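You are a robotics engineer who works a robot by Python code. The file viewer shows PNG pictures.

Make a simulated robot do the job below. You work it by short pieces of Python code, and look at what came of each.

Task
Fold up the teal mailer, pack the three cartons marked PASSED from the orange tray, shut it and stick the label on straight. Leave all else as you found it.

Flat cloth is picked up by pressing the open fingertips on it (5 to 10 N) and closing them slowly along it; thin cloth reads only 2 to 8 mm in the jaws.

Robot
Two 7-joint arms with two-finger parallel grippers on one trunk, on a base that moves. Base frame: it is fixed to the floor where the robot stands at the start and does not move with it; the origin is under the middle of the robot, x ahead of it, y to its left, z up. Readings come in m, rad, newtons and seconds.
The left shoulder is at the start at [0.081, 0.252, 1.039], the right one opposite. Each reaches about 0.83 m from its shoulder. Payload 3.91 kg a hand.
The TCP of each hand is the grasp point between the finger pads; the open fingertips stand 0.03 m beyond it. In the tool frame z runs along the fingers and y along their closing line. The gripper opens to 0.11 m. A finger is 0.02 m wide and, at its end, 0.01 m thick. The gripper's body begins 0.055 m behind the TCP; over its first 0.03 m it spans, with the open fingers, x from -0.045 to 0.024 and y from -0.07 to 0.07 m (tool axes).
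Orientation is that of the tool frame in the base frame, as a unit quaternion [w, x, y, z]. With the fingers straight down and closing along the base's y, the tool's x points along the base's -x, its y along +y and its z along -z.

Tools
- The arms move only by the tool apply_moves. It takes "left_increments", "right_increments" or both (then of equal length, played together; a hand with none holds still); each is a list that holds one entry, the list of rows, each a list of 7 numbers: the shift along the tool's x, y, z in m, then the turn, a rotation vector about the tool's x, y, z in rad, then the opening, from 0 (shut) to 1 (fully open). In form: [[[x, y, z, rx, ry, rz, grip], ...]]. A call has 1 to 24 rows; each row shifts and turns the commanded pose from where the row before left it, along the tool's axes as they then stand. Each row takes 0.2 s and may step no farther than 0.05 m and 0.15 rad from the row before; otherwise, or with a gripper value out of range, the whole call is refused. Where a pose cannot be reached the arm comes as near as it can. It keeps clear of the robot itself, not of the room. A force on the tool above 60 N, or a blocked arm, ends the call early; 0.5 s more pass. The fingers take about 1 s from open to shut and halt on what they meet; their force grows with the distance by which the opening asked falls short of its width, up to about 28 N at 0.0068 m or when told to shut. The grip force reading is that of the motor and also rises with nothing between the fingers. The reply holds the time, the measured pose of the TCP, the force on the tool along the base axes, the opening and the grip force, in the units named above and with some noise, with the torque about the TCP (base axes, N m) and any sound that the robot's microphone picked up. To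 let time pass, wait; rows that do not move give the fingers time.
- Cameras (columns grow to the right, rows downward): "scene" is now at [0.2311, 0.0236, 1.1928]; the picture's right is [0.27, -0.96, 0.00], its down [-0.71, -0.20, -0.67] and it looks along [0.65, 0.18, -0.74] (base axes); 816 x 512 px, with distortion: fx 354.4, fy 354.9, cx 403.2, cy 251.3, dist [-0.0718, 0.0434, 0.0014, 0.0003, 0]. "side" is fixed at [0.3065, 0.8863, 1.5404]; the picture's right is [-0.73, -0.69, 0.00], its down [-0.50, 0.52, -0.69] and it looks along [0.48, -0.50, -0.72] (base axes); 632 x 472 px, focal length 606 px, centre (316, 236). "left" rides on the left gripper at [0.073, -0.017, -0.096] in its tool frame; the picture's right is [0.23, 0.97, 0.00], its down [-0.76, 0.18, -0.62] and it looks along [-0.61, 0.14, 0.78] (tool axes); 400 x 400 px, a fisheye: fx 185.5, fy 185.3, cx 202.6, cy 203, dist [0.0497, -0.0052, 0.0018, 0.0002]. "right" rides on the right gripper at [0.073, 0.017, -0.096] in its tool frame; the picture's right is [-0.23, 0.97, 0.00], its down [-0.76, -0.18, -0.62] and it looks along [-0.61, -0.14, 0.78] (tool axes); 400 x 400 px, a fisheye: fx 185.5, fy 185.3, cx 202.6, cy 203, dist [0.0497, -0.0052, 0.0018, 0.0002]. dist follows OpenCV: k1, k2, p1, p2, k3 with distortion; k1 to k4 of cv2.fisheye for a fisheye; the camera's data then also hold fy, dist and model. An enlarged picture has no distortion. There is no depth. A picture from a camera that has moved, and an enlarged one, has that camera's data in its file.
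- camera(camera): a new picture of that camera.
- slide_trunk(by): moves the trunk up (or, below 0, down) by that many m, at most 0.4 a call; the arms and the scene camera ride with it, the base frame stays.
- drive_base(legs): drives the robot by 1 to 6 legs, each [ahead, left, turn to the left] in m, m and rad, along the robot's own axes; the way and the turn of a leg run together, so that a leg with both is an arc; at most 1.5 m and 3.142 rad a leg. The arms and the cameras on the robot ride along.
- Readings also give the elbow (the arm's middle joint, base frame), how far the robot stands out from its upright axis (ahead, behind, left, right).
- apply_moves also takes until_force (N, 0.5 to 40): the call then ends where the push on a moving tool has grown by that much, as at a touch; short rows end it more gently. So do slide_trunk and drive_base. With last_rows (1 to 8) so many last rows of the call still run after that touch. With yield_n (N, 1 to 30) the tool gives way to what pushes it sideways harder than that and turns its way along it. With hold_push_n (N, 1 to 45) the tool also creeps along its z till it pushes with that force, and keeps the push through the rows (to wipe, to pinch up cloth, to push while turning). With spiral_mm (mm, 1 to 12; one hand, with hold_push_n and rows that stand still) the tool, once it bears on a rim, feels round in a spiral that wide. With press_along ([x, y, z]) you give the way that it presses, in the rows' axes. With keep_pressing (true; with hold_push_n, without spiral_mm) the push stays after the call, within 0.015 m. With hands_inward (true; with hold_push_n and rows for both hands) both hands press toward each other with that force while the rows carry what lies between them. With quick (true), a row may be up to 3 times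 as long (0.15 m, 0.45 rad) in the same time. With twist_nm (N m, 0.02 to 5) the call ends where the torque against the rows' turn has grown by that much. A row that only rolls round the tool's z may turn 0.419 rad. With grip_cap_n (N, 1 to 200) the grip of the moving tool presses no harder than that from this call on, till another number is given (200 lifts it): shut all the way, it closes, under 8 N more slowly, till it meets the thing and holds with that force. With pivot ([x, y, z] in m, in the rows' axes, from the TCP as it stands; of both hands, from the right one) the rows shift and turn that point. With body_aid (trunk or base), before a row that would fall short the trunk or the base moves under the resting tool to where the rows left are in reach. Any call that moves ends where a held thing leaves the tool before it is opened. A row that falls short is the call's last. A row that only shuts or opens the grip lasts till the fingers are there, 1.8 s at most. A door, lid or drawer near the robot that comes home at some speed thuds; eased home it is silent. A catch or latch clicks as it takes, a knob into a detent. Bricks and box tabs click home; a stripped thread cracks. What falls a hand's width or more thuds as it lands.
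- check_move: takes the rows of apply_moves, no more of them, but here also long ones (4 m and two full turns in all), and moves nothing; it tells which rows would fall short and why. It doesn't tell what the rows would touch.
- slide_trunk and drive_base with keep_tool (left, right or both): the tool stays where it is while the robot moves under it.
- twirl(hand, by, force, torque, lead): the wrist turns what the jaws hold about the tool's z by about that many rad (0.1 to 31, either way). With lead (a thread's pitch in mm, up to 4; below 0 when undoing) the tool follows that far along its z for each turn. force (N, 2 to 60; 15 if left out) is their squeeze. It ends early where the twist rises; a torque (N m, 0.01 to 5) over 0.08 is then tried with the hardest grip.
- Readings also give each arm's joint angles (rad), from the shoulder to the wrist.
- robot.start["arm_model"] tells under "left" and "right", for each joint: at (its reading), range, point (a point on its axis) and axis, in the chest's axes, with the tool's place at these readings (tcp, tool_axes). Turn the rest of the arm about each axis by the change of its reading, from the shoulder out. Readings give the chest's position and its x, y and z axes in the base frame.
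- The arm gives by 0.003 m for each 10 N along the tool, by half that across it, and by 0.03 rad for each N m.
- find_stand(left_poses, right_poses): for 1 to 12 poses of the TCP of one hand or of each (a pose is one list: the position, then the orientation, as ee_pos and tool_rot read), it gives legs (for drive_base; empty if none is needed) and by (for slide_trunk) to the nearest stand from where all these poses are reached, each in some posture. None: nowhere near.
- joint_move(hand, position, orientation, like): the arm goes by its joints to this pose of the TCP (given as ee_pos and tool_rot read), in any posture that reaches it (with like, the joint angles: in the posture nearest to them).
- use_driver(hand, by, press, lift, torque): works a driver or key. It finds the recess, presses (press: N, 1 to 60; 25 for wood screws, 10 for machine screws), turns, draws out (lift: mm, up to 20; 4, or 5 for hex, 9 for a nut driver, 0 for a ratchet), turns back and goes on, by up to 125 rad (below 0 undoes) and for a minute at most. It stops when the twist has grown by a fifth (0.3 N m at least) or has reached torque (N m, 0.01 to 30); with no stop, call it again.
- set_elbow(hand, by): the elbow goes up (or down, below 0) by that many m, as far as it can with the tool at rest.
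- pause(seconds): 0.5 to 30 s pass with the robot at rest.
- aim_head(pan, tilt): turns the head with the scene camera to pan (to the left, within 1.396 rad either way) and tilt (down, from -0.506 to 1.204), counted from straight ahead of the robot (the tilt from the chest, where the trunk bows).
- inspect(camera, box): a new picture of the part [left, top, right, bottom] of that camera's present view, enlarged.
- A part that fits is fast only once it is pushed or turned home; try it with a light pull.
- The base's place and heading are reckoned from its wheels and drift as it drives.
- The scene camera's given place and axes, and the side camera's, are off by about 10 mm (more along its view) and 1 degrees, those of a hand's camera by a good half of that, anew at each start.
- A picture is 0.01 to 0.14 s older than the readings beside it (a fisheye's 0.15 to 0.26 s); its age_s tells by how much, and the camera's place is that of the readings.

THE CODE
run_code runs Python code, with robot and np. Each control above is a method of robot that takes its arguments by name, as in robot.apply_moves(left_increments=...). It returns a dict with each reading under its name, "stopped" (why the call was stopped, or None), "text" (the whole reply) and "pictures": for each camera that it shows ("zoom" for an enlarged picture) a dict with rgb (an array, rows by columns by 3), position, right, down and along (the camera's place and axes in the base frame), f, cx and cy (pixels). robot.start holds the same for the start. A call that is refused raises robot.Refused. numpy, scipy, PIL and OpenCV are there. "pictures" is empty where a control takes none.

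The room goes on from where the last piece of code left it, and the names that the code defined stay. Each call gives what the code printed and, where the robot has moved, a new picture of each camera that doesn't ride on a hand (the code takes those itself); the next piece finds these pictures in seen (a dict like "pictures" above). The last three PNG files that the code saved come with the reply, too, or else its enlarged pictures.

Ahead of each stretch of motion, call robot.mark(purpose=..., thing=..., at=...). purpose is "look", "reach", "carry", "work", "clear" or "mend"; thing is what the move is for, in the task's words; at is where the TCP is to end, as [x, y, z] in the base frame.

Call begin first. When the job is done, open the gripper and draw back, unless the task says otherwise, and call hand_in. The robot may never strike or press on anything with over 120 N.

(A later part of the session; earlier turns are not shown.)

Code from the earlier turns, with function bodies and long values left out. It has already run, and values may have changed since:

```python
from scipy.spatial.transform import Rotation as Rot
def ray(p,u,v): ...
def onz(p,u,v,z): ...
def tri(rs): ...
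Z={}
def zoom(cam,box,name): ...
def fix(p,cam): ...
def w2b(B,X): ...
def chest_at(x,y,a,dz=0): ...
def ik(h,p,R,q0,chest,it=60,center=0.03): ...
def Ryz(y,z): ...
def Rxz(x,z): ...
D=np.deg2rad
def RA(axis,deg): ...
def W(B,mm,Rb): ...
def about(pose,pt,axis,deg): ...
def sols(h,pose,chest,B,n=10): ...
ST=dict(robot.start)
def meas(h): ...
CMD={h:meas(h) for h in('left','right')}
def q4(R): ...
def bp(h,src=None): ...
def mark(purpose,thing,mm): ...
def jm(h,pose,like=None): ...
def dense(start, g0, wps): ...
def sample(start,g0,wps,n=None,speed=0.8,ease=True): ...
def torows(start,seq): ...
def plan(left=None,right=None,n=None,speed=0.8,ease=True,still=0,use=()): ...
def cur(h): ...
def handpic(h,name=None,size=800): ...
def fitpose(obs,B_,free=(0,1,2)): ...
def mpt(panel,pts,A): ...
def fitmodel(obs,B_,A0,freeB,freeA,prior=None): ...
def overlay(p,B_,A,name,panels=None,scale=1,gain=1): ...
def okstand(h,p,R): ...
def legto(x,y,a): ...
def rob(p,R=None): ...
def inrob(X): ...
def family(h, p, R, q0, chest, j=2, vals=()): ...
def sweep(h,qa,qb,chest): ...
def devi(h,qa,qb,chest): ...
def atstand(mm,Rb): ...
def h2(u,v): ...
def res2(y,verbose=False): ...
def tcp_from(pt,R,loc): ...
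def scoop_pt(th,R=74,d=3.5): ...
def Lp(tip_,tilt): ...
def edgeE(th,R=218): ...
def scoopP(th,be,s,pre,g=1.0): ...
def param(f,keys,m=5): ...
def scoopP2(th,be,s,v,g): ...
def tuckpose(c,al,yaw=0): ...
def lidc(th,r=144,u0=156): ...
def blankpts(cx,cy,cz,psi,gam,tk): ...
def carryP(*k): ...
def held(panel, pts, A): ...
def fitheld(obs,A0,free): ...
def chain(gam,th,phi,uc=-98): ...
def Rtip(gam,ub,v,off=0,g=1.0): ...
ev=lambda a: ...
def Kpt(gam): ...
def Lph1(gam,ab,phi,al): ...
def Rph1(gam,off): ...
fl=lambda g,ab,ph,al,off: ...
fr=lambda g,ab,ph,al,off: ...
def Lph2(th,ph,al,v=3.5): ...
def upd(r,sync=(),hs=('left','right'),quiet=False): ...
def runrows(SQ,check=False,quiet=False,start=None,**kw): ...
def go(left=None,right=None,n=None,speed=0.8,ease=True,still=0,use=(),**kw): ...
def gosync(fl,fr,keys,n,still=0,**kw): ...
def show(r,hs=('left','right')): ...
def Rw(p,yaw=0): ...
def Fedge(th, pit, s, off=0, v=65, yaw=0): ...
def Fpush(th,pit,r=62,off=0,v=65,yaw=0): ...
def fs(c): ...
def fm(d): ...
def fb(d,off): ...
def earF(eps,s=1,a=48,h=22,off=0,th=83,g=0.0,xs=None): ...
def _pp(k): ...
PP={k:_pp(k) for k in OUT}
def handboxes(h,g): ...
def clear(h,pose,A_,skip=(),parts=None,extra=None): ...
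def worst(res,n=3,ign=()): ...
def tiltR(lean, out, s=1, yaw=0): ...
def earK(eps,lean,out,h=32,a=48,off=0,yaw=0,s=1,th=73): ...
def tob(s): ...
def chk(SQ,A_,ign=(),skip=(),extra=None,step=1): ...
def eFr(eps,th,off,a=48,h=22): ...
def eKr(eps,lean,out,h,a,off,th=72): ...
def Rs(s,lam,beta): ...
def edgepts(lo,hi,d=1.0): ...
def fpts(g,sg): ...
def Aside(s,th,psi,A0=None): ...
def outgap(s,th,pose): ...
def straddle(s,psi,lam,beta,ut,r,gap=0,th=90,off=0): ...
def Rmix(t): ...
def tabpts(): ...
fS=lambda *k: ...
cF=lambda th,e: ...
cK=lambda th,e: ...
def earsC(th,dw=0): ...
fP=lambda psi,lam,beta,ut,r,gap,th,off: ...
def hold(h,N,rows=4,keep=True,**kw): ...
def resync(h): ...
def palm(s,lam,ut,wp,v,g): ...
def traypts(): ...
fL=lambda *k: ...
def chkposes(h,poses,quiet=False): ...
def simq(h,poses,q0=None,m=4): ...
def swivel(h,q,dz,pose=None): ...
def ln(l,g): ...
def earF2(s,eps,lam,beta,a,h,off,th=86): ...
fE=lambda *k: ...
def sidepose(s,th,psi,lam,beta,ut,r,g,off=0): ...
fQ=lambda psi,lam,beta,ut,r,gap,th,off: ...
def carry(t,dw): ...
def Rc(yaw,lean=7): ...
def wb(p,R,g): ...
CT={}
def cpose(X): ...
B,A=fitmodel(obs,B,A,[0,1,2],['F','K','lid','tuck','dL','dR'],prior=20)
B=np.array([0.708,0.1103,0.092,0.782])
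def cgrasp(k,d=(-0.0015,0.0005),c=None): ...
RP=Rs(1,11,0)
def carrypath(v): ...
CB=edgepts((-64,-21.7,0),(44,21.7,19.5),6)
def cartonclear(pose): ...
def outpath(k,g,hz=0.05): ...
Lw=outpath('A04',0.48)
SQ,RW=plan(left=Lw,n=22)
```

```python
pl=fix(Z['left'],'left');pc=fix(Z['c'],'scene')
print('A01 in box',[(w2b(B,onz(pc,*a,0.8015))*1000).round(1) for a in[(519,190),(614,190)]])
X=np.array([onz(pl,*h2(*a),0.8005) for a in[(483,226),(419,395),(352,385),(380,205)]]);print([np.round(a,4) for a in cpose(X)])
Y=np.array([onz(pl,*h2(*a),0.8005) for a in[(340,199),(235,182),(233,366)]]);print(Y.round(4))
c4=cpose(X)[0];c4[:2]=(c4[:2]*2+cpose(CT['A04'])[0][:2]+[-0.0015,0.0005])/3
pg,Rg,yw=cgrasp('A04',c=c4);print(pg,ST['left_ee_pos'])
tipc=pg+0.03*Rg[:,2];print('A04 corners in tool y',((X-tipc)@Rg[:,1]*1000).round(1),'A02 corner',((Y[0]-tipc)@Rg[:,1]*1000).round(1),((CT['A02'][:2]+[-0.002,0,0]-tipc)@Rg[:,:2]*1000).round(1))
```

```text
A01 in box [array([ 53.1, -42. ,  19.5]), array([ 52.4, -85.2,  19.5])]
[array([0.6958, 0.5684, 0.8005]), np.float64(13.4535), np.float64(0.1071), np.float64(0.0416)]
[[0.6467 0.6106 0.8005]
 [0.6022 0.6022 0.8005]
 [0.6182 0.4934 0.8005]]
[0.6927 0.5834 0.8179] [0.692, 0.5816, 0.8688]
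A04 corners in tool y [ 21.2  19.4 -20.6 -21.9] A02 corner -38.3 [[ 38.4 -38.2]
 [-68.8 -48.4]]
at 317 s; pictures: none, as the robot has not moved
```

```python
robot.mark(purpose='reach',thing='PASSED carton A04',at=[float(a) for a in pg])
r=go(left=[wb(pg,Rg,0.473)],n=5,still=1,use=('left',))
assert np.linalg.norm(r['left_force'])<3
r=runrows({'left':[(pg,Rg,0.0)]},grip_cap_n=20)
assert 0.041<r['left_gripper_width']<0.046
Lw=carrypath(0);SQ,RW=plan(left=Lw,n=22)
w=[(worst(clear('left',(tob(s)[0],tob(s)[1],0.394),A),1)[0],cartonclear(tob(s))[0]) for s in SQ['left'][8:]];print(w)
assert min(x[1][0] for x in w)>12
mark('carry','PASSED carton A04',Lw[-1][0])
r=runrows(SQ)
handpic('left')
```

```text
rows 6 t 318.6 stopped: None
  left uvw [ 28.7 471.5  33.8] z [ 0.03 -0.19 -0.98] y [0.99 0.14 0.  ] F [ 0.7 -1.2 -0.2] M [ 0.01  0.01 -0.01] w 0.0522 gf 0.0 q [ 1.55  0.96 -1.14  1.01  1.52 -1.41 -1.45]
rows 1 t 319.9 stopped: None
  left uvw [ 28.8 471.2  33.8] z [ 0.03 -0.19 -0.98] y [0.99 0.14 0.  ] F [-0.1 -0.4 -0.1] M [ 0.04 -0.04 -0.02] w 0.0435 gf 16.9 q [ 1.55  0.96 -1.14  1.02  1.52 -1.41 -1.44]
[(('dL/box', 95), (64, 'dL')), (('dL/box', 83), (51, 'dL')), (('dL/box', 74), (41, 'dL')), (('sL/f-', 62), (34, 'dL')), (('sL/f-', 46), (34, 'dL')), (('sL/f-', 40), (36, 'dL')), (('tuck/box', 34), (36, 'dL')), (('tuck/box', 28), (34, 'lid')), (('tuck/box', 25), (31, 'lid')), (('tuck/wrist', 23), (29, 'lid')), (('tuck/wrist', 25), (23, 'F')), (('tuck/wrist', 29), (23, 'F')), (('base/f+', 17), (21, 'F')), (('base/f+', 5), (20, 'F'))]
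rows 22 t 324.8 stopped: None
  left uvw [-14.2  -1.4  35.5] z [ 0.19 -0.   -0.98] y [-0.    1.   -0.01] F [ 0.7 -0.9 -1.1] M [0.03 0.01 0.  ] w 0.0435 gf 16.0 q [ 1.59  0.27 -1.39  1.56  0.96 -1.55  1.24]
at 325 s; pictures: scene, side, left.png
```

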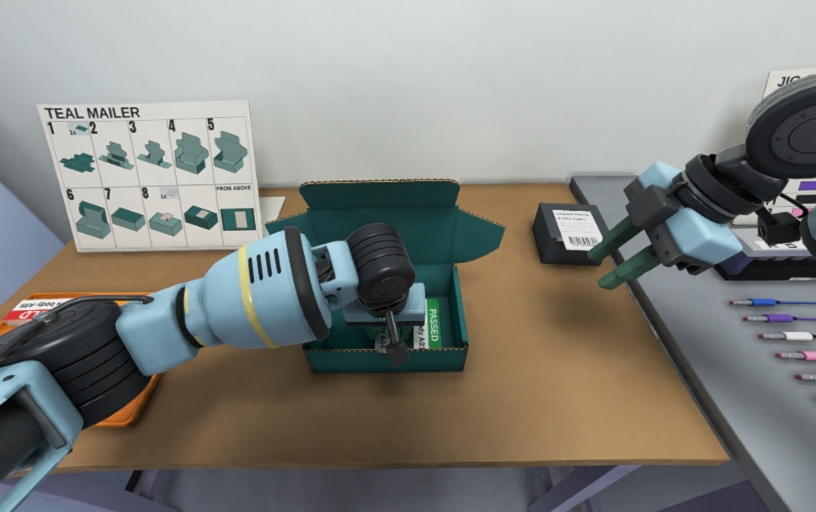

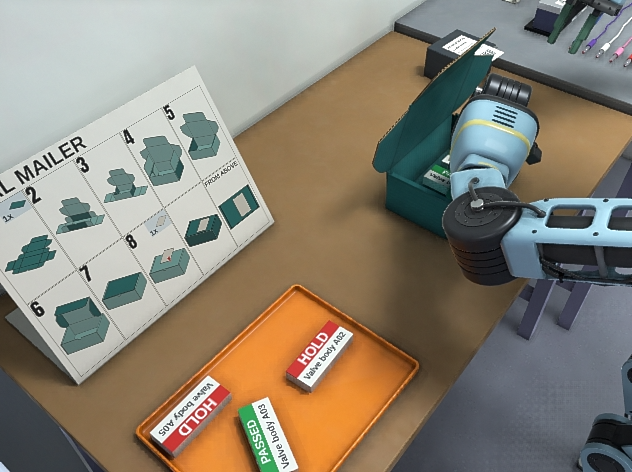

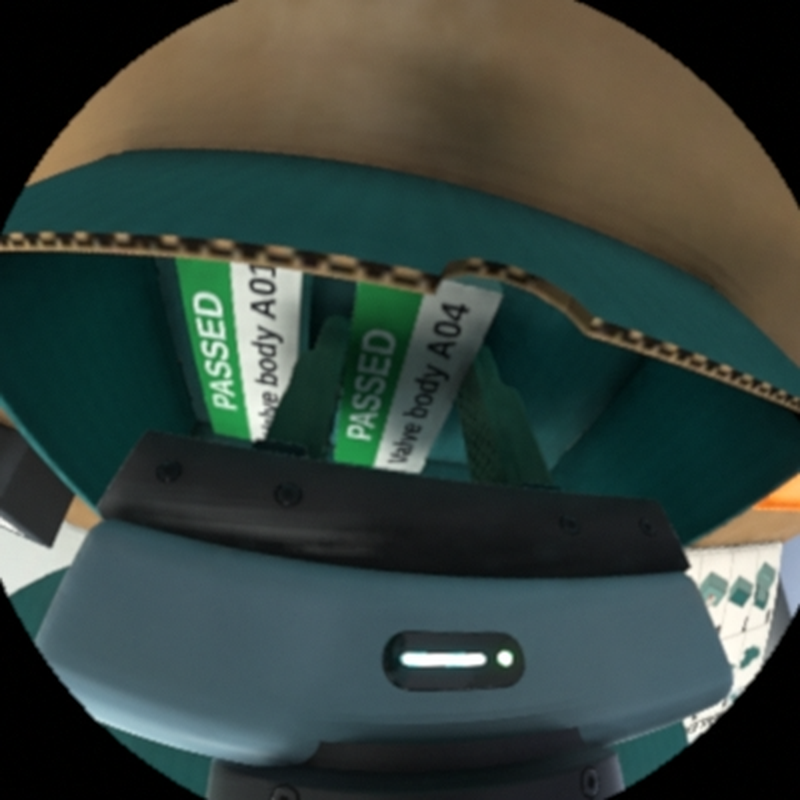

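```python
pd=CMD['left'][0]-[0,0,0.002];Rd_=CMD['left'][1]
mark('clear','PASSED carton A04',(-19,0,95))
r=runrows({'left':[(pd,Rd_,0.0),(pd,Rd_,0.47)]},quiet=True)
pg,Rg,yw=cgrasp('A03',d=(-0.002,0.001))
Lw=outpath('A03',0.58,0.045);Lw[-1]=wb(pg+[0,0,0.045],Rg,0.58);Lw.append(wb(pg,Rg,0.58))
SQ,RW=plan(left=Lw,n=24);print(len(SQ['left']),[round(s[2],2) for s in SQ['left']]);chk({'left':SQ['left'][:10]},A,step=2)
print([s[0].round(3) for s in SQ['left'][-5:]])
robot.mark(purpose='reach',thing='PASSED carton A03',at=[float(a) for a in pg])
r=runrows(SQ)
handpic('left')
```

```text
24 [0.47, 0.48, 0.48, 0.48, 0.48, 0.48, 0.48, 0.48, 0.5, 0.51, 0.53, 0.54, 0.55, 0.57, 0.58, 0.58, 0.58, 0.58, 0.58, 0.58, 0.58, 0.58, 0.58, 0.58]
l 0 [-16.  -0.  53.] 0.47 [('base/f+', 22), ('base/f-', 22), ('tuck/wrist', 32)]
l 2 [-23.   8. 118.] 0.48 [('tuck/wrist', 26), ('tuck/box', 35), ('lid/box', 50)]
l 4 [-33.  58. 138.] 0.48 [('sL/f+', 29), ('iL/f+', 29), ('tuck/wrist', 32)]
l 6 [-38. 128. 142.] 0.48 [('sL/f-', 30), ('iL/f-', 30), ('oL/f-', 32)]
l 8 [-44. 194. 142.] 0.5 [('oL/f-', 50), ('sL/f-', 50), ('eFL/f-', 54)]
l 9 [-46. 227. 142.] 0.51 [('oL/f-', 77), ('sL/f-', 77), ('eFL/f-', 80)]
[array([0.582, 0.676, 0.887]), array([0.579, 0.695, 0.874]), array([0.578, 0.699, 0.857]), array([0.578, 0.699, 0.831]), array([0.578, 0.699, 0.818])]
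rows 24 t 331.2 stopped: None
  left uvw [-74.8 596.5  33.2] z [ 0.17 -0.09 -0.98] y [ 0.45  0.89 -0.  ] F [ 0.2 -0.6 -0.4] M [0.   0.03 0.  ] w 0.0632 gf 0.0 q [ 1.4   1.38 -1.21  1.26  1.66 -1.13 -0.64]
at 331 s; pictures: scene, side, left.png
```

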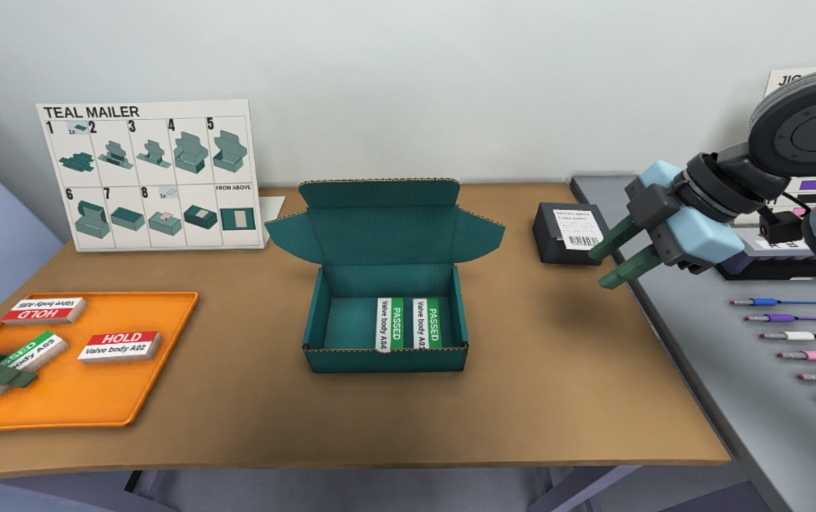

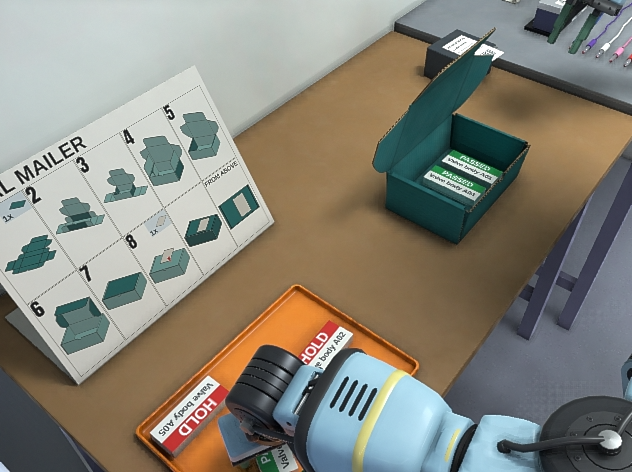

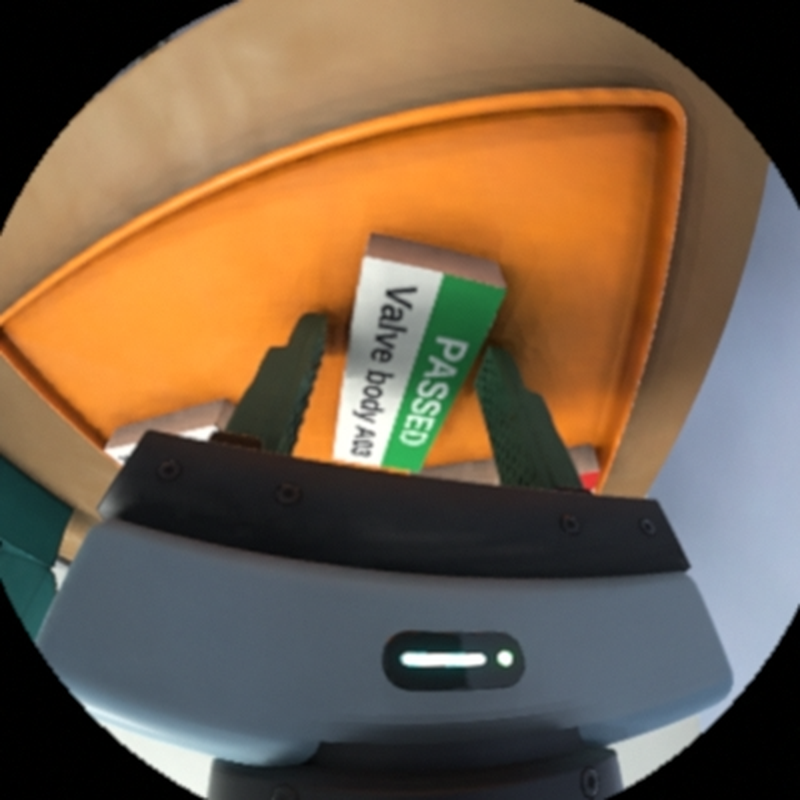

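```python
pm,Rm__=meas('left');CMD['left']=(pm,Rm__)
r=runrows({'left':[(pm+[0,0,0.0025]+Rg[:,1]*0.001,Rg,0.5),(pm+[0,0,0.0025]+Rg[:,1]*0.001,Rg,0.0)]},grip_cap_n=20)
assert 0.041<r['left_gripper_width']<0.046
wg=bp('left')[0][2]
Lw=carrypath(61);Lw[2]=((-36,175,153),Lw[2][1],0);Lw[-1]=((-15.7,61,wg+0.3),RP,0);SQ,RW=plan(left=Lw,n=21)
w=[(worst(clear('left',(tob(s)[0],tob(s)[1],0.394),A),1)[0],cartonclear(tob(s))[0]) for s in SQ['left'][9:]];print(w)
assert min(x[1][0] for x in w)>12
mark('carry','PASSED carton A03',Lw[-1][0])
r=runrows(SQ)
handpic('left')
```

```text
rows 2 t 332.6 stopped: None
  left uvw [-73.3 597.6  36.3] z [ 0.17 -0.09 -0.98] y [0.45 0.89 0.  ] F [-0.3  0.9  0.2] M [-0.05  0.01  0.04] w 0.0433 gf 16.2 q [ 1.4   1.38 -1.21  1.26  1.66 -1.13 -0.64]
[(('dL/body', 137), (122, 'dL')), (('dL/box', 115), (92, 'dL')), (('dL/box', 93), (65, 'dL')), (('oL/f-', 75), (46, 'dL')), (('sL/f-', 49), (38, 'dL')), (('tuck/box', 34), (35, 'dL')), (('tuck/box', 26), (32, 'dL')), (('tuck/box', 24), (29, 'lid')), (('iL/f+', 15), (23, 'F')), (('iL/f+2', 10), (23, 'F')), (('iL/f+2', 10), (21, 'F')), (('oL/body', 4), (20, 'F'))]
rows 21 t 337.3 stopped: None
  left uvw [-14.8  61.8  37.5] z [ 0.19 -0.   -0.98] y [-0.    1.   -0.01] F [ 0.4 -0.1 -0.2] M [ 0.05 -0.03 -0.04] w 0.0433 gf 16.2 q [ 1.57  0.44 -1.35  1.68  0.97 -1.55  1.19]
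at 337 s; pictures: scene, side, left.png
```

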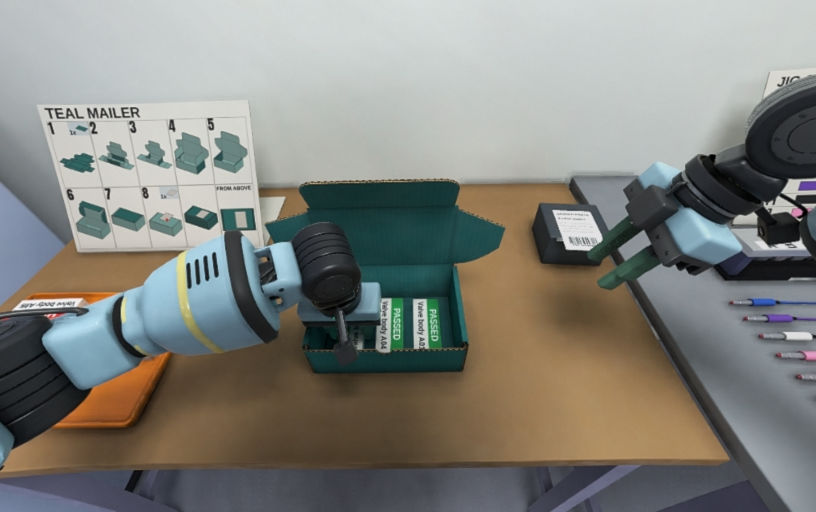

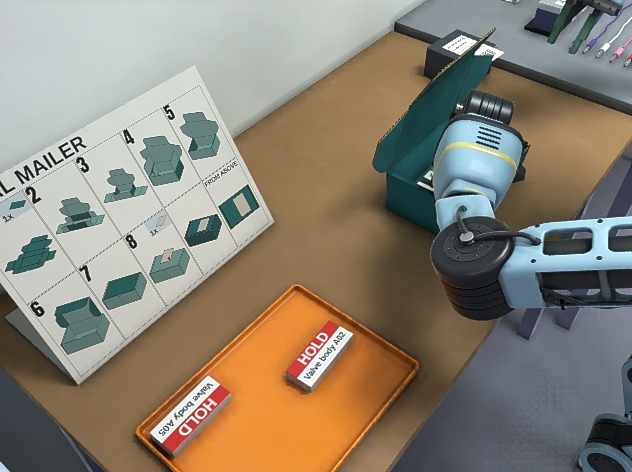

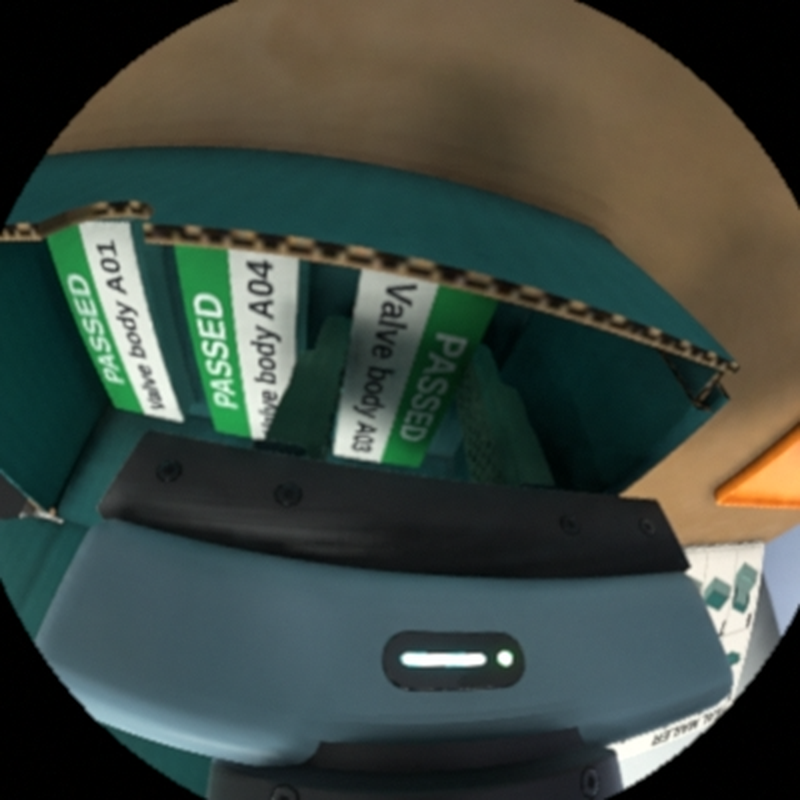

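```python
def Alid(gam,dl=None,tau=None,dr_=None):
    Aq=dict(A,lid=180-gam-A['K'])
    if dl is not None: Aq['dL']=dl;Aq['dR']=dl if dr_ is None else dr_
    if tau is not None: Aq['tuck']=tau
    return Aq
def flappose(s,gam,de,back=0,g=0.0,al=53,st=86,xt=42):
    S='L' if s>0 else 'R';Aq=Alid(gam,de)
    P,Ps,Px=mpt('d'+S,[(156+st,s*(105+xt),-1.5),(157+st,s*(105+xt),-1.5),(156+st,s*(106+xt),-1.5)],Aq);es=Ps-P;ex=Px-P
    z=-(np.cos(D(al))*es+np.sin(D(al))*ex);R=Rxz(np.cos(D(al))*ex-np.sin(D(al))*es,z);return (P-(30+back)*z,R,g)
g0=180-A['K']-A['lid'];print(g0)
psc=fix(Z['sc'],'scene');print('board corner',onz(psc,264,248,0.778).round(3),onz(psc,77,251,0.778).round(3))
TB={'table':tabpts()}
KD=[(g0,0),(85,18),(88,45),(88,72),(86,96),(78,97),(67,97),(56,96)]
for s,h in((1,'left'),(-1,'right')):
    d0=A['dL' if s>0 else 'dR'];pre=flappose(s,g0,d0,55,0.25)
    if s>0:
        p0,R0=cur('left');d=Rot.from_matrix(pre[1]@R0.T).as_rotvec();Rm_=lambda t:Rot.from_rotvec(d*t).as_matrix()@R0
        way=[((-18,61,95),R0,0.47),((-26,85,140),Rm_(0.08),0.45),((-15,185,190),Rm_(0.5),0.35),((35,225,205),Rm_(0.9),0.27),pre];wayL=way
    else: way=[pre];wayR=way
    P_=way+[flappose(s,g0,d0)]+[flappose(s,ga,max(de,d0)) for ga,de in KD[1:]]
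    print(h,pre[0].round(0));chkposes(h,P_)
    for (q,e,el),p in zip(simq(h,P_),P_): print('  ',np.round(p[0]),q.round(2),round(e,3),el.round(2))
for ga,de in KD: print(ga,de,worst(clear('right',flappose(-1,ga,de),Alid(ga,de),extra=TB),4,ign=('dR',)))
for ta in(40,60,80,95,103): print(ta,worst(clear('right',flappose(-1,56,96),Alid(56,96,ta)),3,ign=('dR',)))
```

```text
79.7985478167753
board corner [0.896 0.407 0.778] [0.858 0.831 0.778]
left [ 59. 215. 215.]
every row is in reach
   [-18  61  95] [ 1.66  0.44 -1.32  1.75  1.07 -1.64  1.22] 0.0 [0.5  0.43 1.03]
   [-26  85 140] [ 1.72  0.56 -1.29  1.89  1.14 -1.62  1.12] 0.0 [0.48 0.47 1.06]
   [-15 185 190] [ 1.65  1.02 -1.13  2.01  1.42 -1.16  0.15] 0.0 [0.38 0.58 1.08]
   [ 35 225 205] [ 1.57  0.97 -0.98  1.56  1.98 -1.18 -1.07] 0.0 [0.38 0.57 1.06]
   [ 59. 215. 215.] [ 1.6   0.84 -0.94  1.37  2.04 -1.31 -1.29] 0.0 [0.42 0.54 1.05]
   [ 64. 171. 183.] [ 1.56  0.77 -0.97  1.38  1.97 -1.22 -1.27] 0.0 [0.43 0.52 1.04]
   [ 53. 168. 182.] [ 1.5   0.89 -1.    1.63  1.83 -0.94 -0.83] 0.0 [0.4  0.55 1.04]
   [ 32. 152. 183.] [ 1.51  0.98 -1.11  1.98  1.13 -0.76  0.19] 0.0 [0.38 0.57 1.05]
   [ 16. 125. 182.] [ 1.43  0.8  -1.08  2.17  0.48 -1.22  0.95] 0.0 [0.41 0.53 1.01]
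   [  9.  98. 179.] [ 1.42  0.53 -1.14  2.13  0.15 -1.71  1.27] 0.0 [0.45 0.46 0.98]
   [ -4.  97. 168.] [ 1.37  0.55 -1.23  2.18 -0.07 -1.69  1.35] 0.0 [0.44 0.46 0.96]
   [-19.  97. 150.] [ 1.28  0.57 -1.33  2.19 -0.39 -1.62  1.45] 0.0 [0.42 0.47 0.94]
   [-31.  98. 130.] [ 1.19  0.59 -1.42  2.13 -0.71 -1.55  1.56] 0.0 [0.4  0.47 0.92]
right [  37. -213.  211.]
every row is in reach
   [  37. -213.  211.] [ 1.31  0.75 -0.61  1.69  1.65 -1.21 -0.87] 0.0 [ 0.49 -0.41  0.99]
   [  51. -170.  180.] [ 1.31  0.65 -0.68  1.63  1.57 -1.15 -0.87] 0.0 [ 0.5  -0.38  0.97]
   [  53. -168.  182.] [ 1.32  0.65 -0.69  1.66  1.51 -1.12 -0.67] 0.0 [ 0.5  -0.38  0.97]
   [  32. -152.  183.] [ 1.24  0.68 -0.74  1.98  0.92 -1.07  0.15] 0.0 [ 0.48 -0.39  0.96]
   [  16. -125.  182.] [ 1.2   0.48 -0.81  2.13  0.32 -1.43  0.72] 0.0 [ 0.49 -0.33  0.93]
   [  9. -98. 179.] [ 1.21  0.24 -0.94  2.04 -0.11 -1.77  1.  ] 0.0 [ 0.5  -0.24  0.91]
   [ -4. -97. 168.] [ 1.15  0.27 -1.02  2.08 -0.3  -1.7   1.08] 0.0 [ 0.49 -0.26  0.9 ]
   [-19. -97. 150.] [ 1.07  0.32 -1.13  2.09 -0.56 -1.58  1.2 ] 0.0 [ 0.46 -0.27  0.88]
   [-31. -98. 130.] [ 0.99  0.37 -1.21  2.03 -0.84 -1.45  1.36] 0.0 [ 0.44 -0.29  0.87]
79.7985478167753 0 [('dR/clamp+', 34), ('dR/clamp-', 34), ('lid/f+', 35), ('lid/f-', 35)]
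85 18 [('dR/clamp+', 34), ('dR/clamp-', 34), ('lid/f+', 35), ('lid/f-', 35)]
88 45 [('dR/clamp+', 34), ('dR/clamp-', 34), ('lid/f+', 35), ('lid/f-', 35)]
88 72 [('dR/clamp+', 34), ('dR/clamp-', 34), ('lid/f+', 35), ('lid/f-', 35)]
86 96 [('lid/f+', 33), ('dR/clamp+', 34), ('dR/clamp-', 34), ('lid/f-', 35)]
78 97 [('lid/f+', 33), ('dR/clamp+', 34), ('dR/clamp-', 34), ('lid/f-', 35)]
67 97 [('F/cam', 29), ('lid/f+', 33), ('dR/clamp+', 34), ('dR/clamp-', 34)]
56 96 [('F/cam', 25), ('F/body', 27), ('oR/body', 28), ('eFR/body', 29)]
40 [('F/cam', 25), ('F/body', 27), ('oR/body', 28)]
60 [('tuck/box', 20), ('F/cam', 25), ('F/body', 27)]
80 [('tuck/body', 11), ('tuck/box', 22), ('tuck/clamp+', 22)]
95 [('tuck/f+2', 8), ('tuck/f-2', 13), ('tuck/clamp+', 15)]
103 [('tuck/f+2', 1), ('tuck/f-2', 6), ('tuck/f+', 20)]
at 337 s; pictures: scene, side
```

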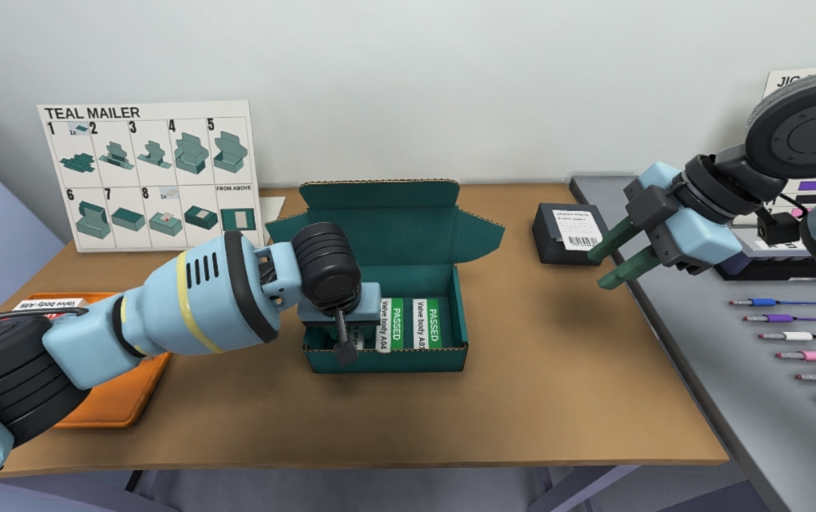

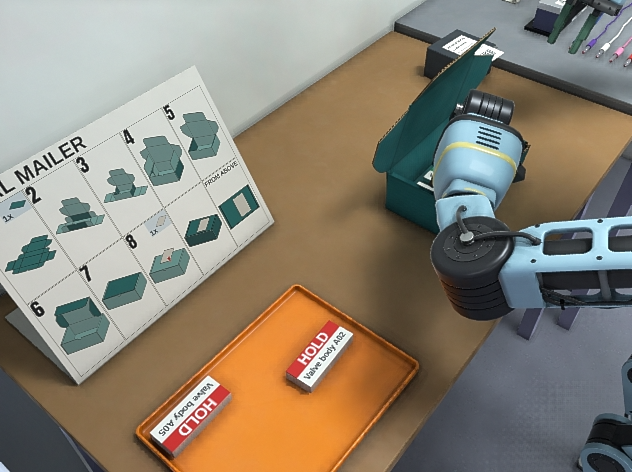

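```python
psd0=fix(seen['side'],'side');psc=fix(seen['scene'],'scene')
X,e=tri([ray(psd0,395,22),ray(psc,572,177)]);print(X.round(3),e)
print([onz(psc,*a,X[2]).round(3) for a in[(610,250),(700,380),(790,505)]],onz(psd0,630,97,X[2]).round(3),'wood corner',onz(psc,728,459,0.778).round(3))
print(ST['right_elbow'],ST['left_elbow'])
```

```text
[ 1.188 -0.308  0.8  ] [0.001215662122452374, 0.001215662122451952]
[array([ 0.92 , -0.318,  0.8  ]), array([ 0.646, -0.361,  0.8  ]), array([ 0.505, -0.378,  0.8  ])] [ 0.597 -0.39   0.8  ] wood corner [ 0.55  -0.357  0.778]
[0.4732, -0.4499, 1.0444] [0.4885, 0.4274, 1.0016]
at 337 s; pictures: none, as the robot has not moved
```

```python
def flappose(s,gam,de,back=0,g=0.0,al=54,st=81,xt=42):
    S='L' if s>0 else 'R';Aq=Alid(gam,de)
    P,Ps,Px=mpt('d'+S,[(156+st,s*(105+xt),-1.5),(157+st,s*(105+xt),-1.5),(156+st,s*(106+xt),-1.5)],Aq);es=Ps-P;ex=Px-P
    z=-(np.cos(D(al))*es+np.sin(D(al))*ex);R=Rxz(np.cos(D(al))*ex-np.sin(D(al))*es,z);return (P-(30+back)*z,R,g)
pd=CMD['left'][0]-[0,0,0.001];Rd_=CMD['left'][1]
mark('clear','PASSED carton A03',(-18,61,95))
r=runrows({'left':[(pd,Rd_,0.0),(pd,Rd_,0.47)]},quiet=True)
preL=flappose(1,g0,A['dL'],58,0.27);preR=flappose(-1,g0,A['dR'],58,0.27)
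p0,R0=cur('left');d=Rot.from_matrix(preL[1]@R0.T).as_rotvec();Rm_=lambda t:Rot.from_rotvec(d*t).as_matrix()@R0
wayL=[((-18,61,95),R0,0.47),((-27,85,140),Rm_(0.08),0.45),((-18,185,188),Rm_(0.5),0.35),((32,228,205),Rm_(0.88),0.28),preL]
CMD['right']=meas('right')
SQ,RW=plan(left=wayL,right=[preR],n=22);chk({'left':SQ['left']},A,step=2)
w=min(worst(clear(h,tob(s),A),1)[0][1] for h in SQ for s in SQ[h][2:]);print(w);assert w>5
mark('reach','teal mailer: the two dust flaps',preL[0])
r=runrows(SQ)
zoom('scene',[240,130,540,400],'c');handpic('left');handpic('right')
```

```text
l 0 [-16.  61.  54.] 0.47 [('iL/f+2', 6), ('sL/f+2', 6), ('eFL/f+2', 10)]
l 2 [-22.  68. 117.] 0.46 [('iL/f+', 7), ('sL/f+', 7), ('oL/f+', 13)]
l 4 [-26. 100. 151.] 0.44 [('tuck/box', 36), ('tuck/wrist', 37), ('sL/f+', 37)]
l 6 [-23. 128. 167.] 0.41 [('tuck/box', 45), ('tuck/wrist', 52), ('sL/f-', 56)]
l 8 [-21. 155. 178.] 0.39 [('dL/f+', 53), ('dL/f+2', 56), ('tuck/box', 59)]
l 10 [-19. 178. 185.] 0.36 [('dL/f+', 48), ('dL/f+2', 53), ('dL/f-', 79)]
l 12 [-15. 196. 192.] 0.34 [('dL/f+', 44), ('dL/f+2', 53), ('dL/f-', 77)]
l 14 [ -3. 213. 197.] 0.32 [('dL/f+', 37), ('dL/f+2', 52), ('dL/f-', 68)]
l 16 [ 15. 225. 201.] 0.3 [('dL/f+', 31), ('dL/f+2', 51), ('dL/f-', 55)]
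l 18 [ 33. 228. 205.] 0.28 [('dL/f+', 25), ('dL/f-', 42), ('dL/f+2', 48)]
l 20 [ 55. 221. 210.] 0.27 [('dL/f+', 19), ('dL/f-', 24), ('dL/f+2', 43)]
l 21 [ 60. 218. 211.] 0.27 [('dL/f+', 20), ('dL/f-', 20), ('dL/f+2', 42)]
7
rows 22 t 343.7 stopped: None
  left uvw [ 60.8 217.1 213.3] z [ 0.1  -0.81 -0.58] y [ 0.98 -0.01  0.18] F [ 0.3 -0.3  0. ] M [-0.02 -0.01  0.02] w 0.03 gf 0.0 q [ 1.56  0.83 -0.88  1.35  2.02 -1.33 -1.31]
  right uvw [  36.2 -217.1  207. ] z [ 0.26  0.79 -0.56] y [-0.97  0.19 -0.18] F [-0.  -0.3 -0.5] M [-0.03  0.02 -0.04] w 0.0297 gf 0.1 q [ 1.28  0.74 -0.58  1.68  1.66 -1.22 -0.9 ]
at 344 s; pictures: scene, side, c.png, left.png, right.png
```

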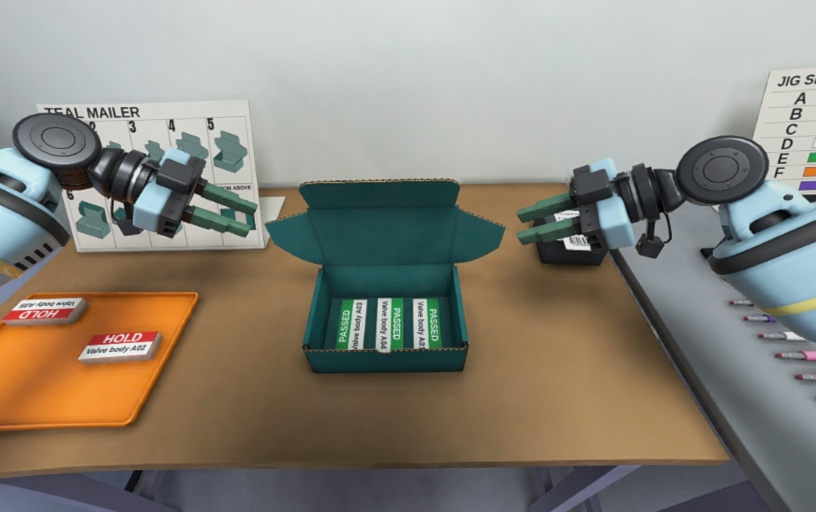

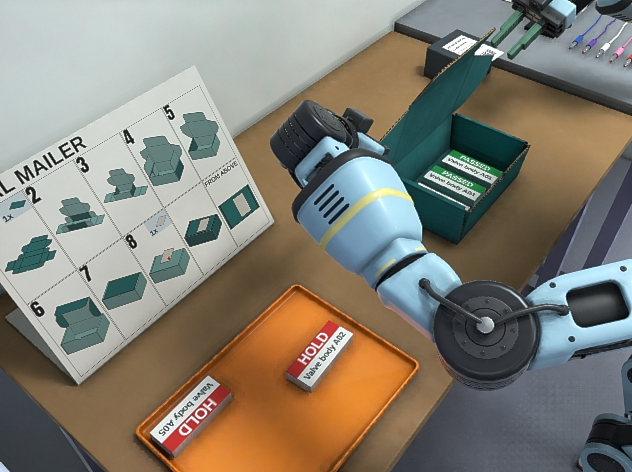

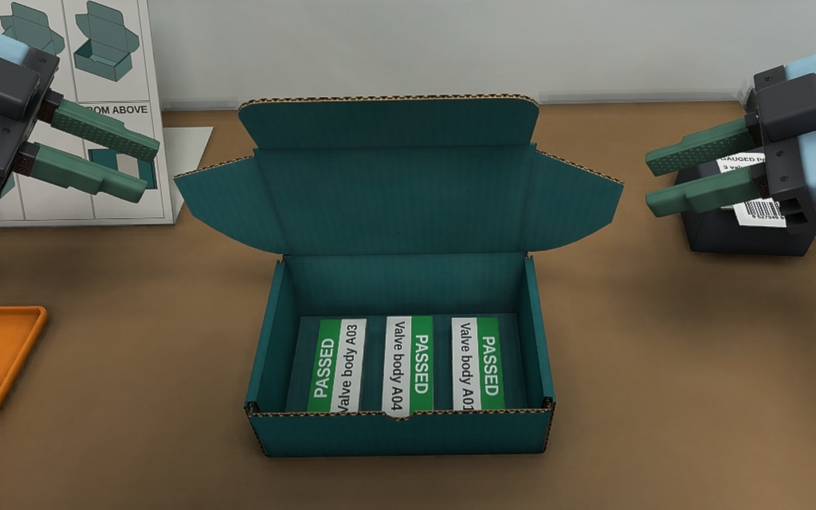

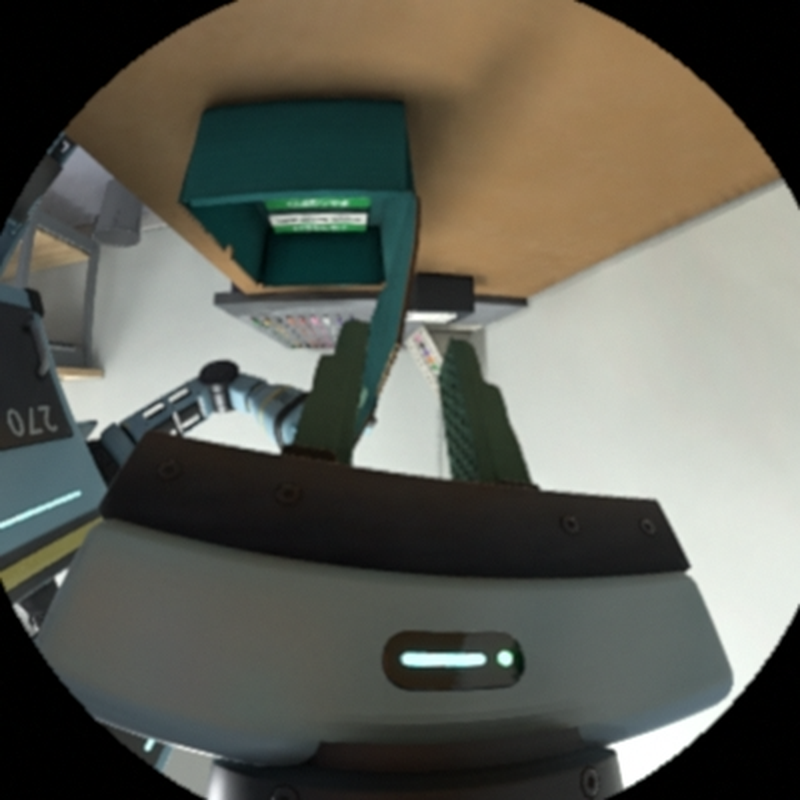

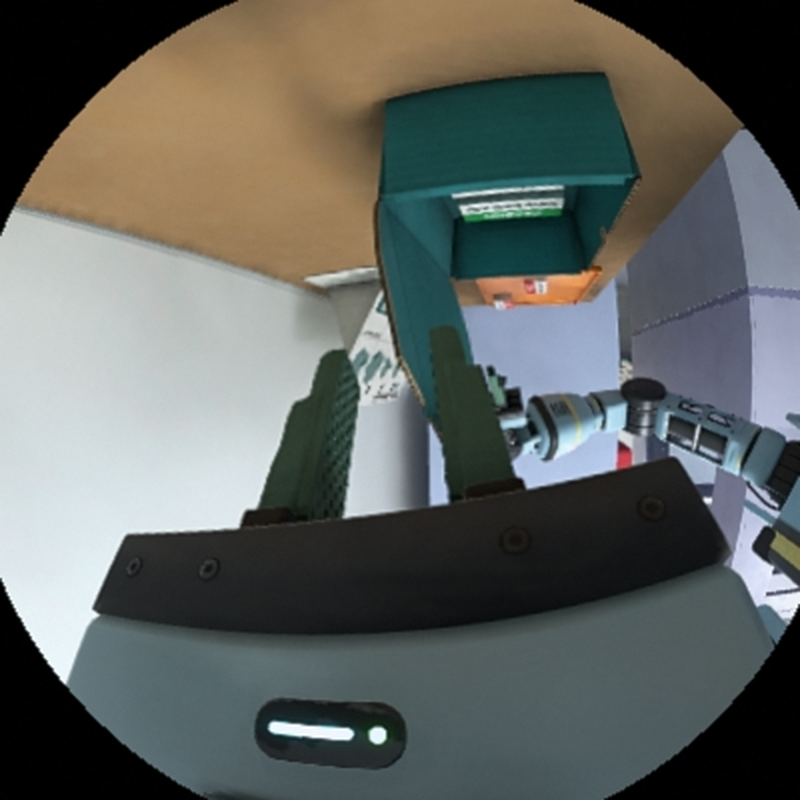

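```python
pl=fix(Z['left'],'left');pr=fix(Z['right'],'right');pc=fix(Z['c'],'scene')
obsH=[(pl,'oL',(-75,116,-3),h2(205,110)),(pl,'oL',(75,116,-3),h2(403,101)),(pl,'oL',(-75,197.5,-3),h2(182,203)),(pl,'oL',(75,197.5,-3),h2(412,190)),(pl,'dL',(268,176.5,-1.5),h2(399,345)),
(pr,'oR',(75,-116,-3),h2(387,100)),(pr,'oR',(-75,-116,-3),h2(604,73)),(pr,'oR',(75,-197.5,-3),h2(381,196)),(pr,'oR',(-75,-197.5,-3),h2(639,176)),(pr,'dR',(268,-176.5,-1.5),h2(397,361))]
obsC=[(pc,'oR',(-75,-116,-1.5),(545,452)),(pc,'oL',(-75,116,-1.5),(266,456)),(pc,'F',(-155,113,-1.5),(249,414)),(pc,'F',(-155,-113,-1.5),(550,409)),(pc,'K',(156,113,-1.5),(282,255)),(pc,'K',(156,-113,-1.5),(529,252)),(pc,'lid',(300,105,-1.5),(254,149)),(pc,'lid',(300,-105,-1.5),(537,144)),(pc,'dL',(268,176.5,-1.5),(175,177)),(pc,'dR',(268,-176.5,-1.5),(623,183))]
B1,A1=fitmodel(obsH,B,A,[0,1,2,3],['lid','dL','dR'],prior=5);print(B1-B)
B2,A2=fitmodel(obsH+obsH+obsC,B,A,[0,1,2],['lid','dL','dR','K','F'],prior=5);print(B2-B)
overlay(pl,B2,A2,'ov',scale=2);overlay(pr,B2,A2,'ov2',scale=2)
```

```text
B [0.7074 0.1139 0.0806 0.7844] {'lid': 14.6, 'dL': 3.3, 'dR': 11.7} sd [0.    0.001 0.004 0.    1.833 2.898 2.834] res [[-2, -2], [3, 0], [0, -1], [-1, 2], [-1, 4], [-1, -1], [1, 0], [3, -1], [-4, -1], [0, -2]]
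[-0.0006  0.0036 -0.0114  0.0024]
B [0.7076 0.1113 0.0881 0.782 ] {'lid': 13.4, 'dL': -0.8, 'dR': 10.2, 'K': 86.1, 'F': 85.5} sd [0.    0.    0.002 0.834 0.685 0.668 0.575 0.441] res [[-1, -1], [2, 0], [1, -1], [-2, 1], [0, 2], [-2, -3], [0, -3], [1, -3], [-4, -4], [-1, -5], [-1, -1], [2, 0], [1, -1], [-2, 1], [0, 2], [-2, -3], [0, -3], [1, -3], [-4, -4], [-1, -5], [-3, 3], [-1, 1], [-2, -1], [0, 1], [0, 1], [-1, 1], [-1, -1], [-1, 0], [-2, -1], [2, 0]]
[-0.0004  0.001  -0.0039  0.    ]
at 344 s; pictures: ov.png, ov2.png
```

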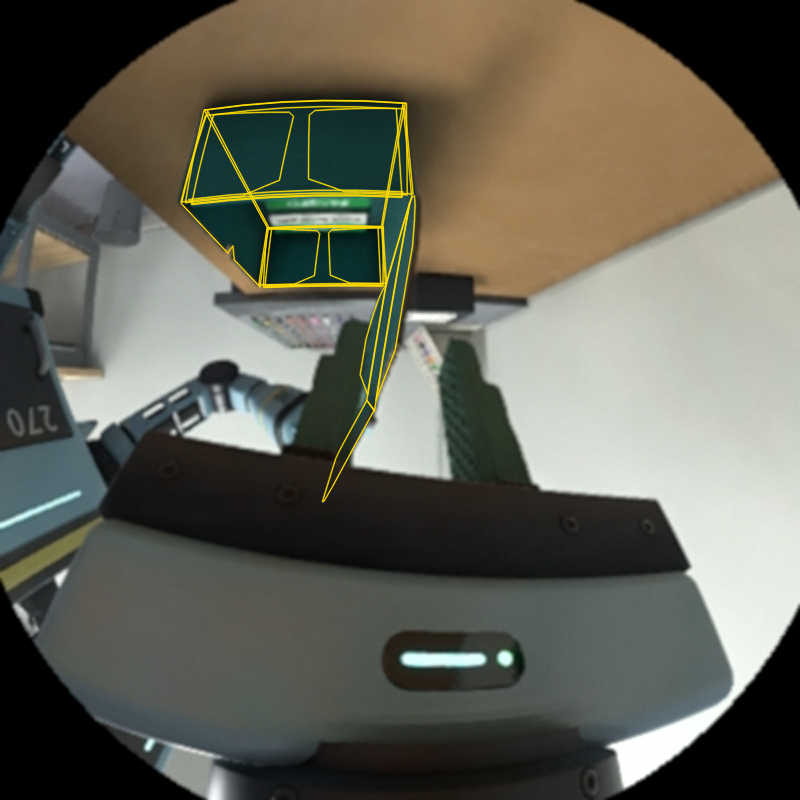

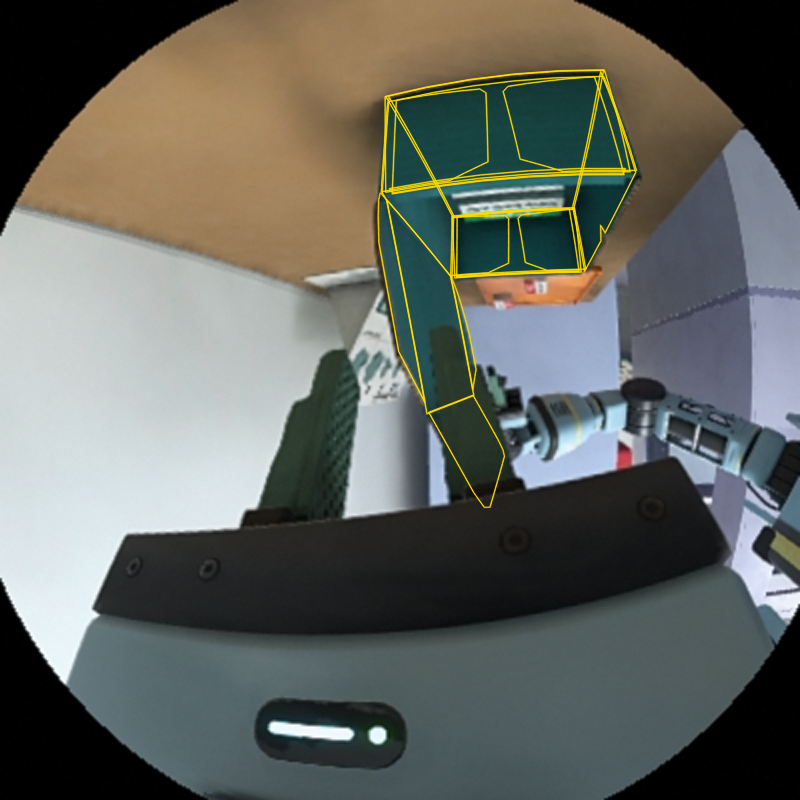

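```python
B=np.array([0.7075,0.1133,0.086,0.782]);A.update(K=84.6,F=85,lid=15.0,dL=0.5,dR=11);g0=180-A['K']-A['lid']
gL=flappose(1,g0,A['dL'],0,0.16);gR=flappose(-1,g0,A['dR'],0,0.16)
mark('reach','teal mailer: the two dust flaps',gL[0])
r=go(left=[flappose(1,g0,A['dL'],25,0.25),gL],right=[flappose(-1,g0,A['dR'],25,0.25),gR],n=6,use=('left','right'))
r=runrows({h:[(CMD[h][0],CMD[h][1],0.0)] for h in('left','right')},grip_cap_n=16)
KD=[(g0,0),(85,18),(88,45),(88,72),(86,96)]
fl=lambda ga,de:flappose(1,ga,de+A['dL']*max(0,1-de/45));fr=lambda ga,de:flappose(-1,ga,de+A['dR']*max(0,1-de/60))
gosync(fl,fr,KD+[(78,97),(67,97),(56,96)],26,check=True)
```

```text
rows 6 t 345.6 stopped: None
  left uvw [ 65.3 174.6 177. ] z [ 0.11 -0.81 -0.58] y [0.99 0.01 0.17] F [ 0.   0.5 -0.7] M [-0.   -0.01 -0.01] w 0.0169 gf 0.1 q [ 1.52  0.76 -0.91  1.36  1.96 -1.24 -1.28]
  right uvw [  52.7 -168.7  176. ] z [ 0.26  0.79 -0.55] y [-0.97  0.2  -0.17] F [-0.2  0.4  0.2] M [-0.04 -0.01 -0.02] w 0.0176 gf 0.2 q [ 1.29  0.62 -0.65  1.63  1.54 -1.15 -0.86]
rows 1 t 346.8 stopped: None
  left uvw [ 65.1 174.5 177.2] z [ 0.11 -0.81 -0.58] y [0.99 0.01 0.17] F [ 0.7 -1.1  0.1] M [-0.05 -0.06 -0.01] w 0.0025 gf 15.7 q [ 1.52  0.76 -0.91  1.36  1.96 -1.24 -1.28]
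  right uvw [  52.9 -168.6  177.6] z [ 0.26  0.79 -0.55] y [-0.97  0.2  -0.16] F [0.1 0.8 1.8] M [-0.15 -0.05 -0.03] w 0.0023 gf 28.2 q [ 1.29  0.62 -0.65  1.63  1.54 -1.15 -0.86]
rows 26 step 1.0 every row is in reach
at 347 s; pictures: scene, side
```

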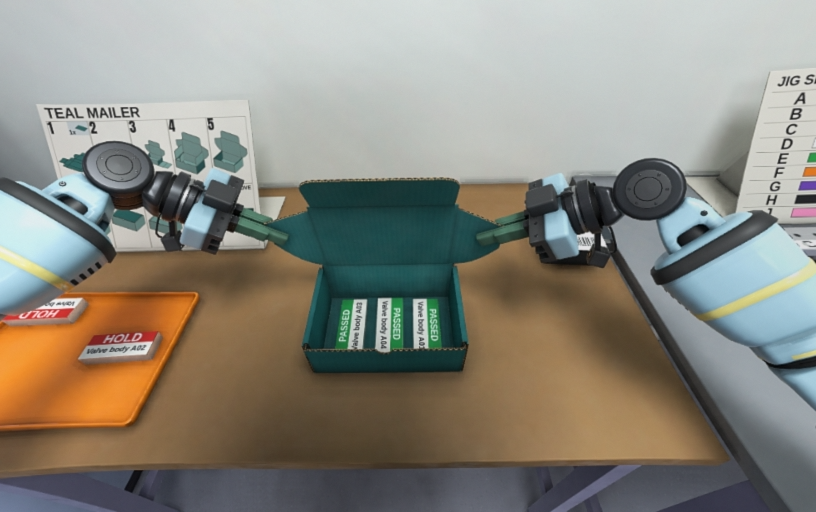

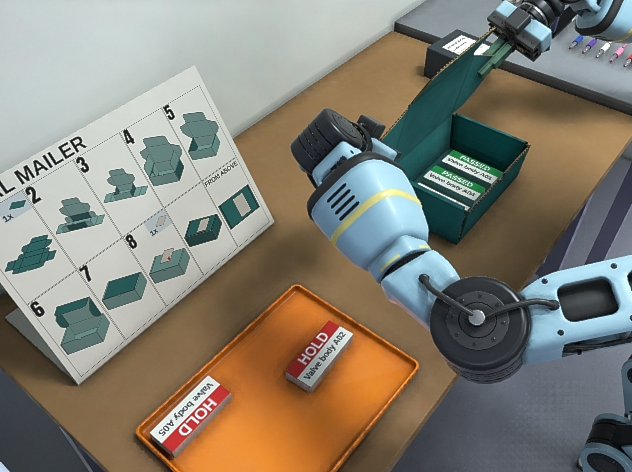

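```python
mark('work','teal mailer: fold the dust flaps in',fl(86,96)[0])
r=gosync(fl,fr,[(g0,0),(85,22),(88,47),(88,72),(85,96)],18,still=1)
zoom('scene',[280,160,500,390],'c');zoom('side',[360,40,560,260],'s');handpic('left');
```

```text
rows 19 t 350.7 stopped: None
  left uvw [  6.   99.8 172.4] z [ 0.86  0.08 -0.51] y [-0.1   1.   -0.01] F [ 0.3 -2.8  0. ] M [-0.08 -0.26 -0.27] w 0.0025 gf 15.3 q [ 1.31  0.53 -1.07  2.15  0.05 -1.67  1.2 ]
  right uvw [  7.6 -96.  173.9] z [ 0.85 -0.08 -0.51] y [0.11 0.99 0.01] F [0.7 1.5 3.9] M [-0.   -0.03  0.18] w 0.0022 gf 17.6 q [ 1.13  0.18 -0.9   2.03 -0.24 -1.73  0.94]
at 351 s; pictures: scene, side, c.png, s.png, left.png
```

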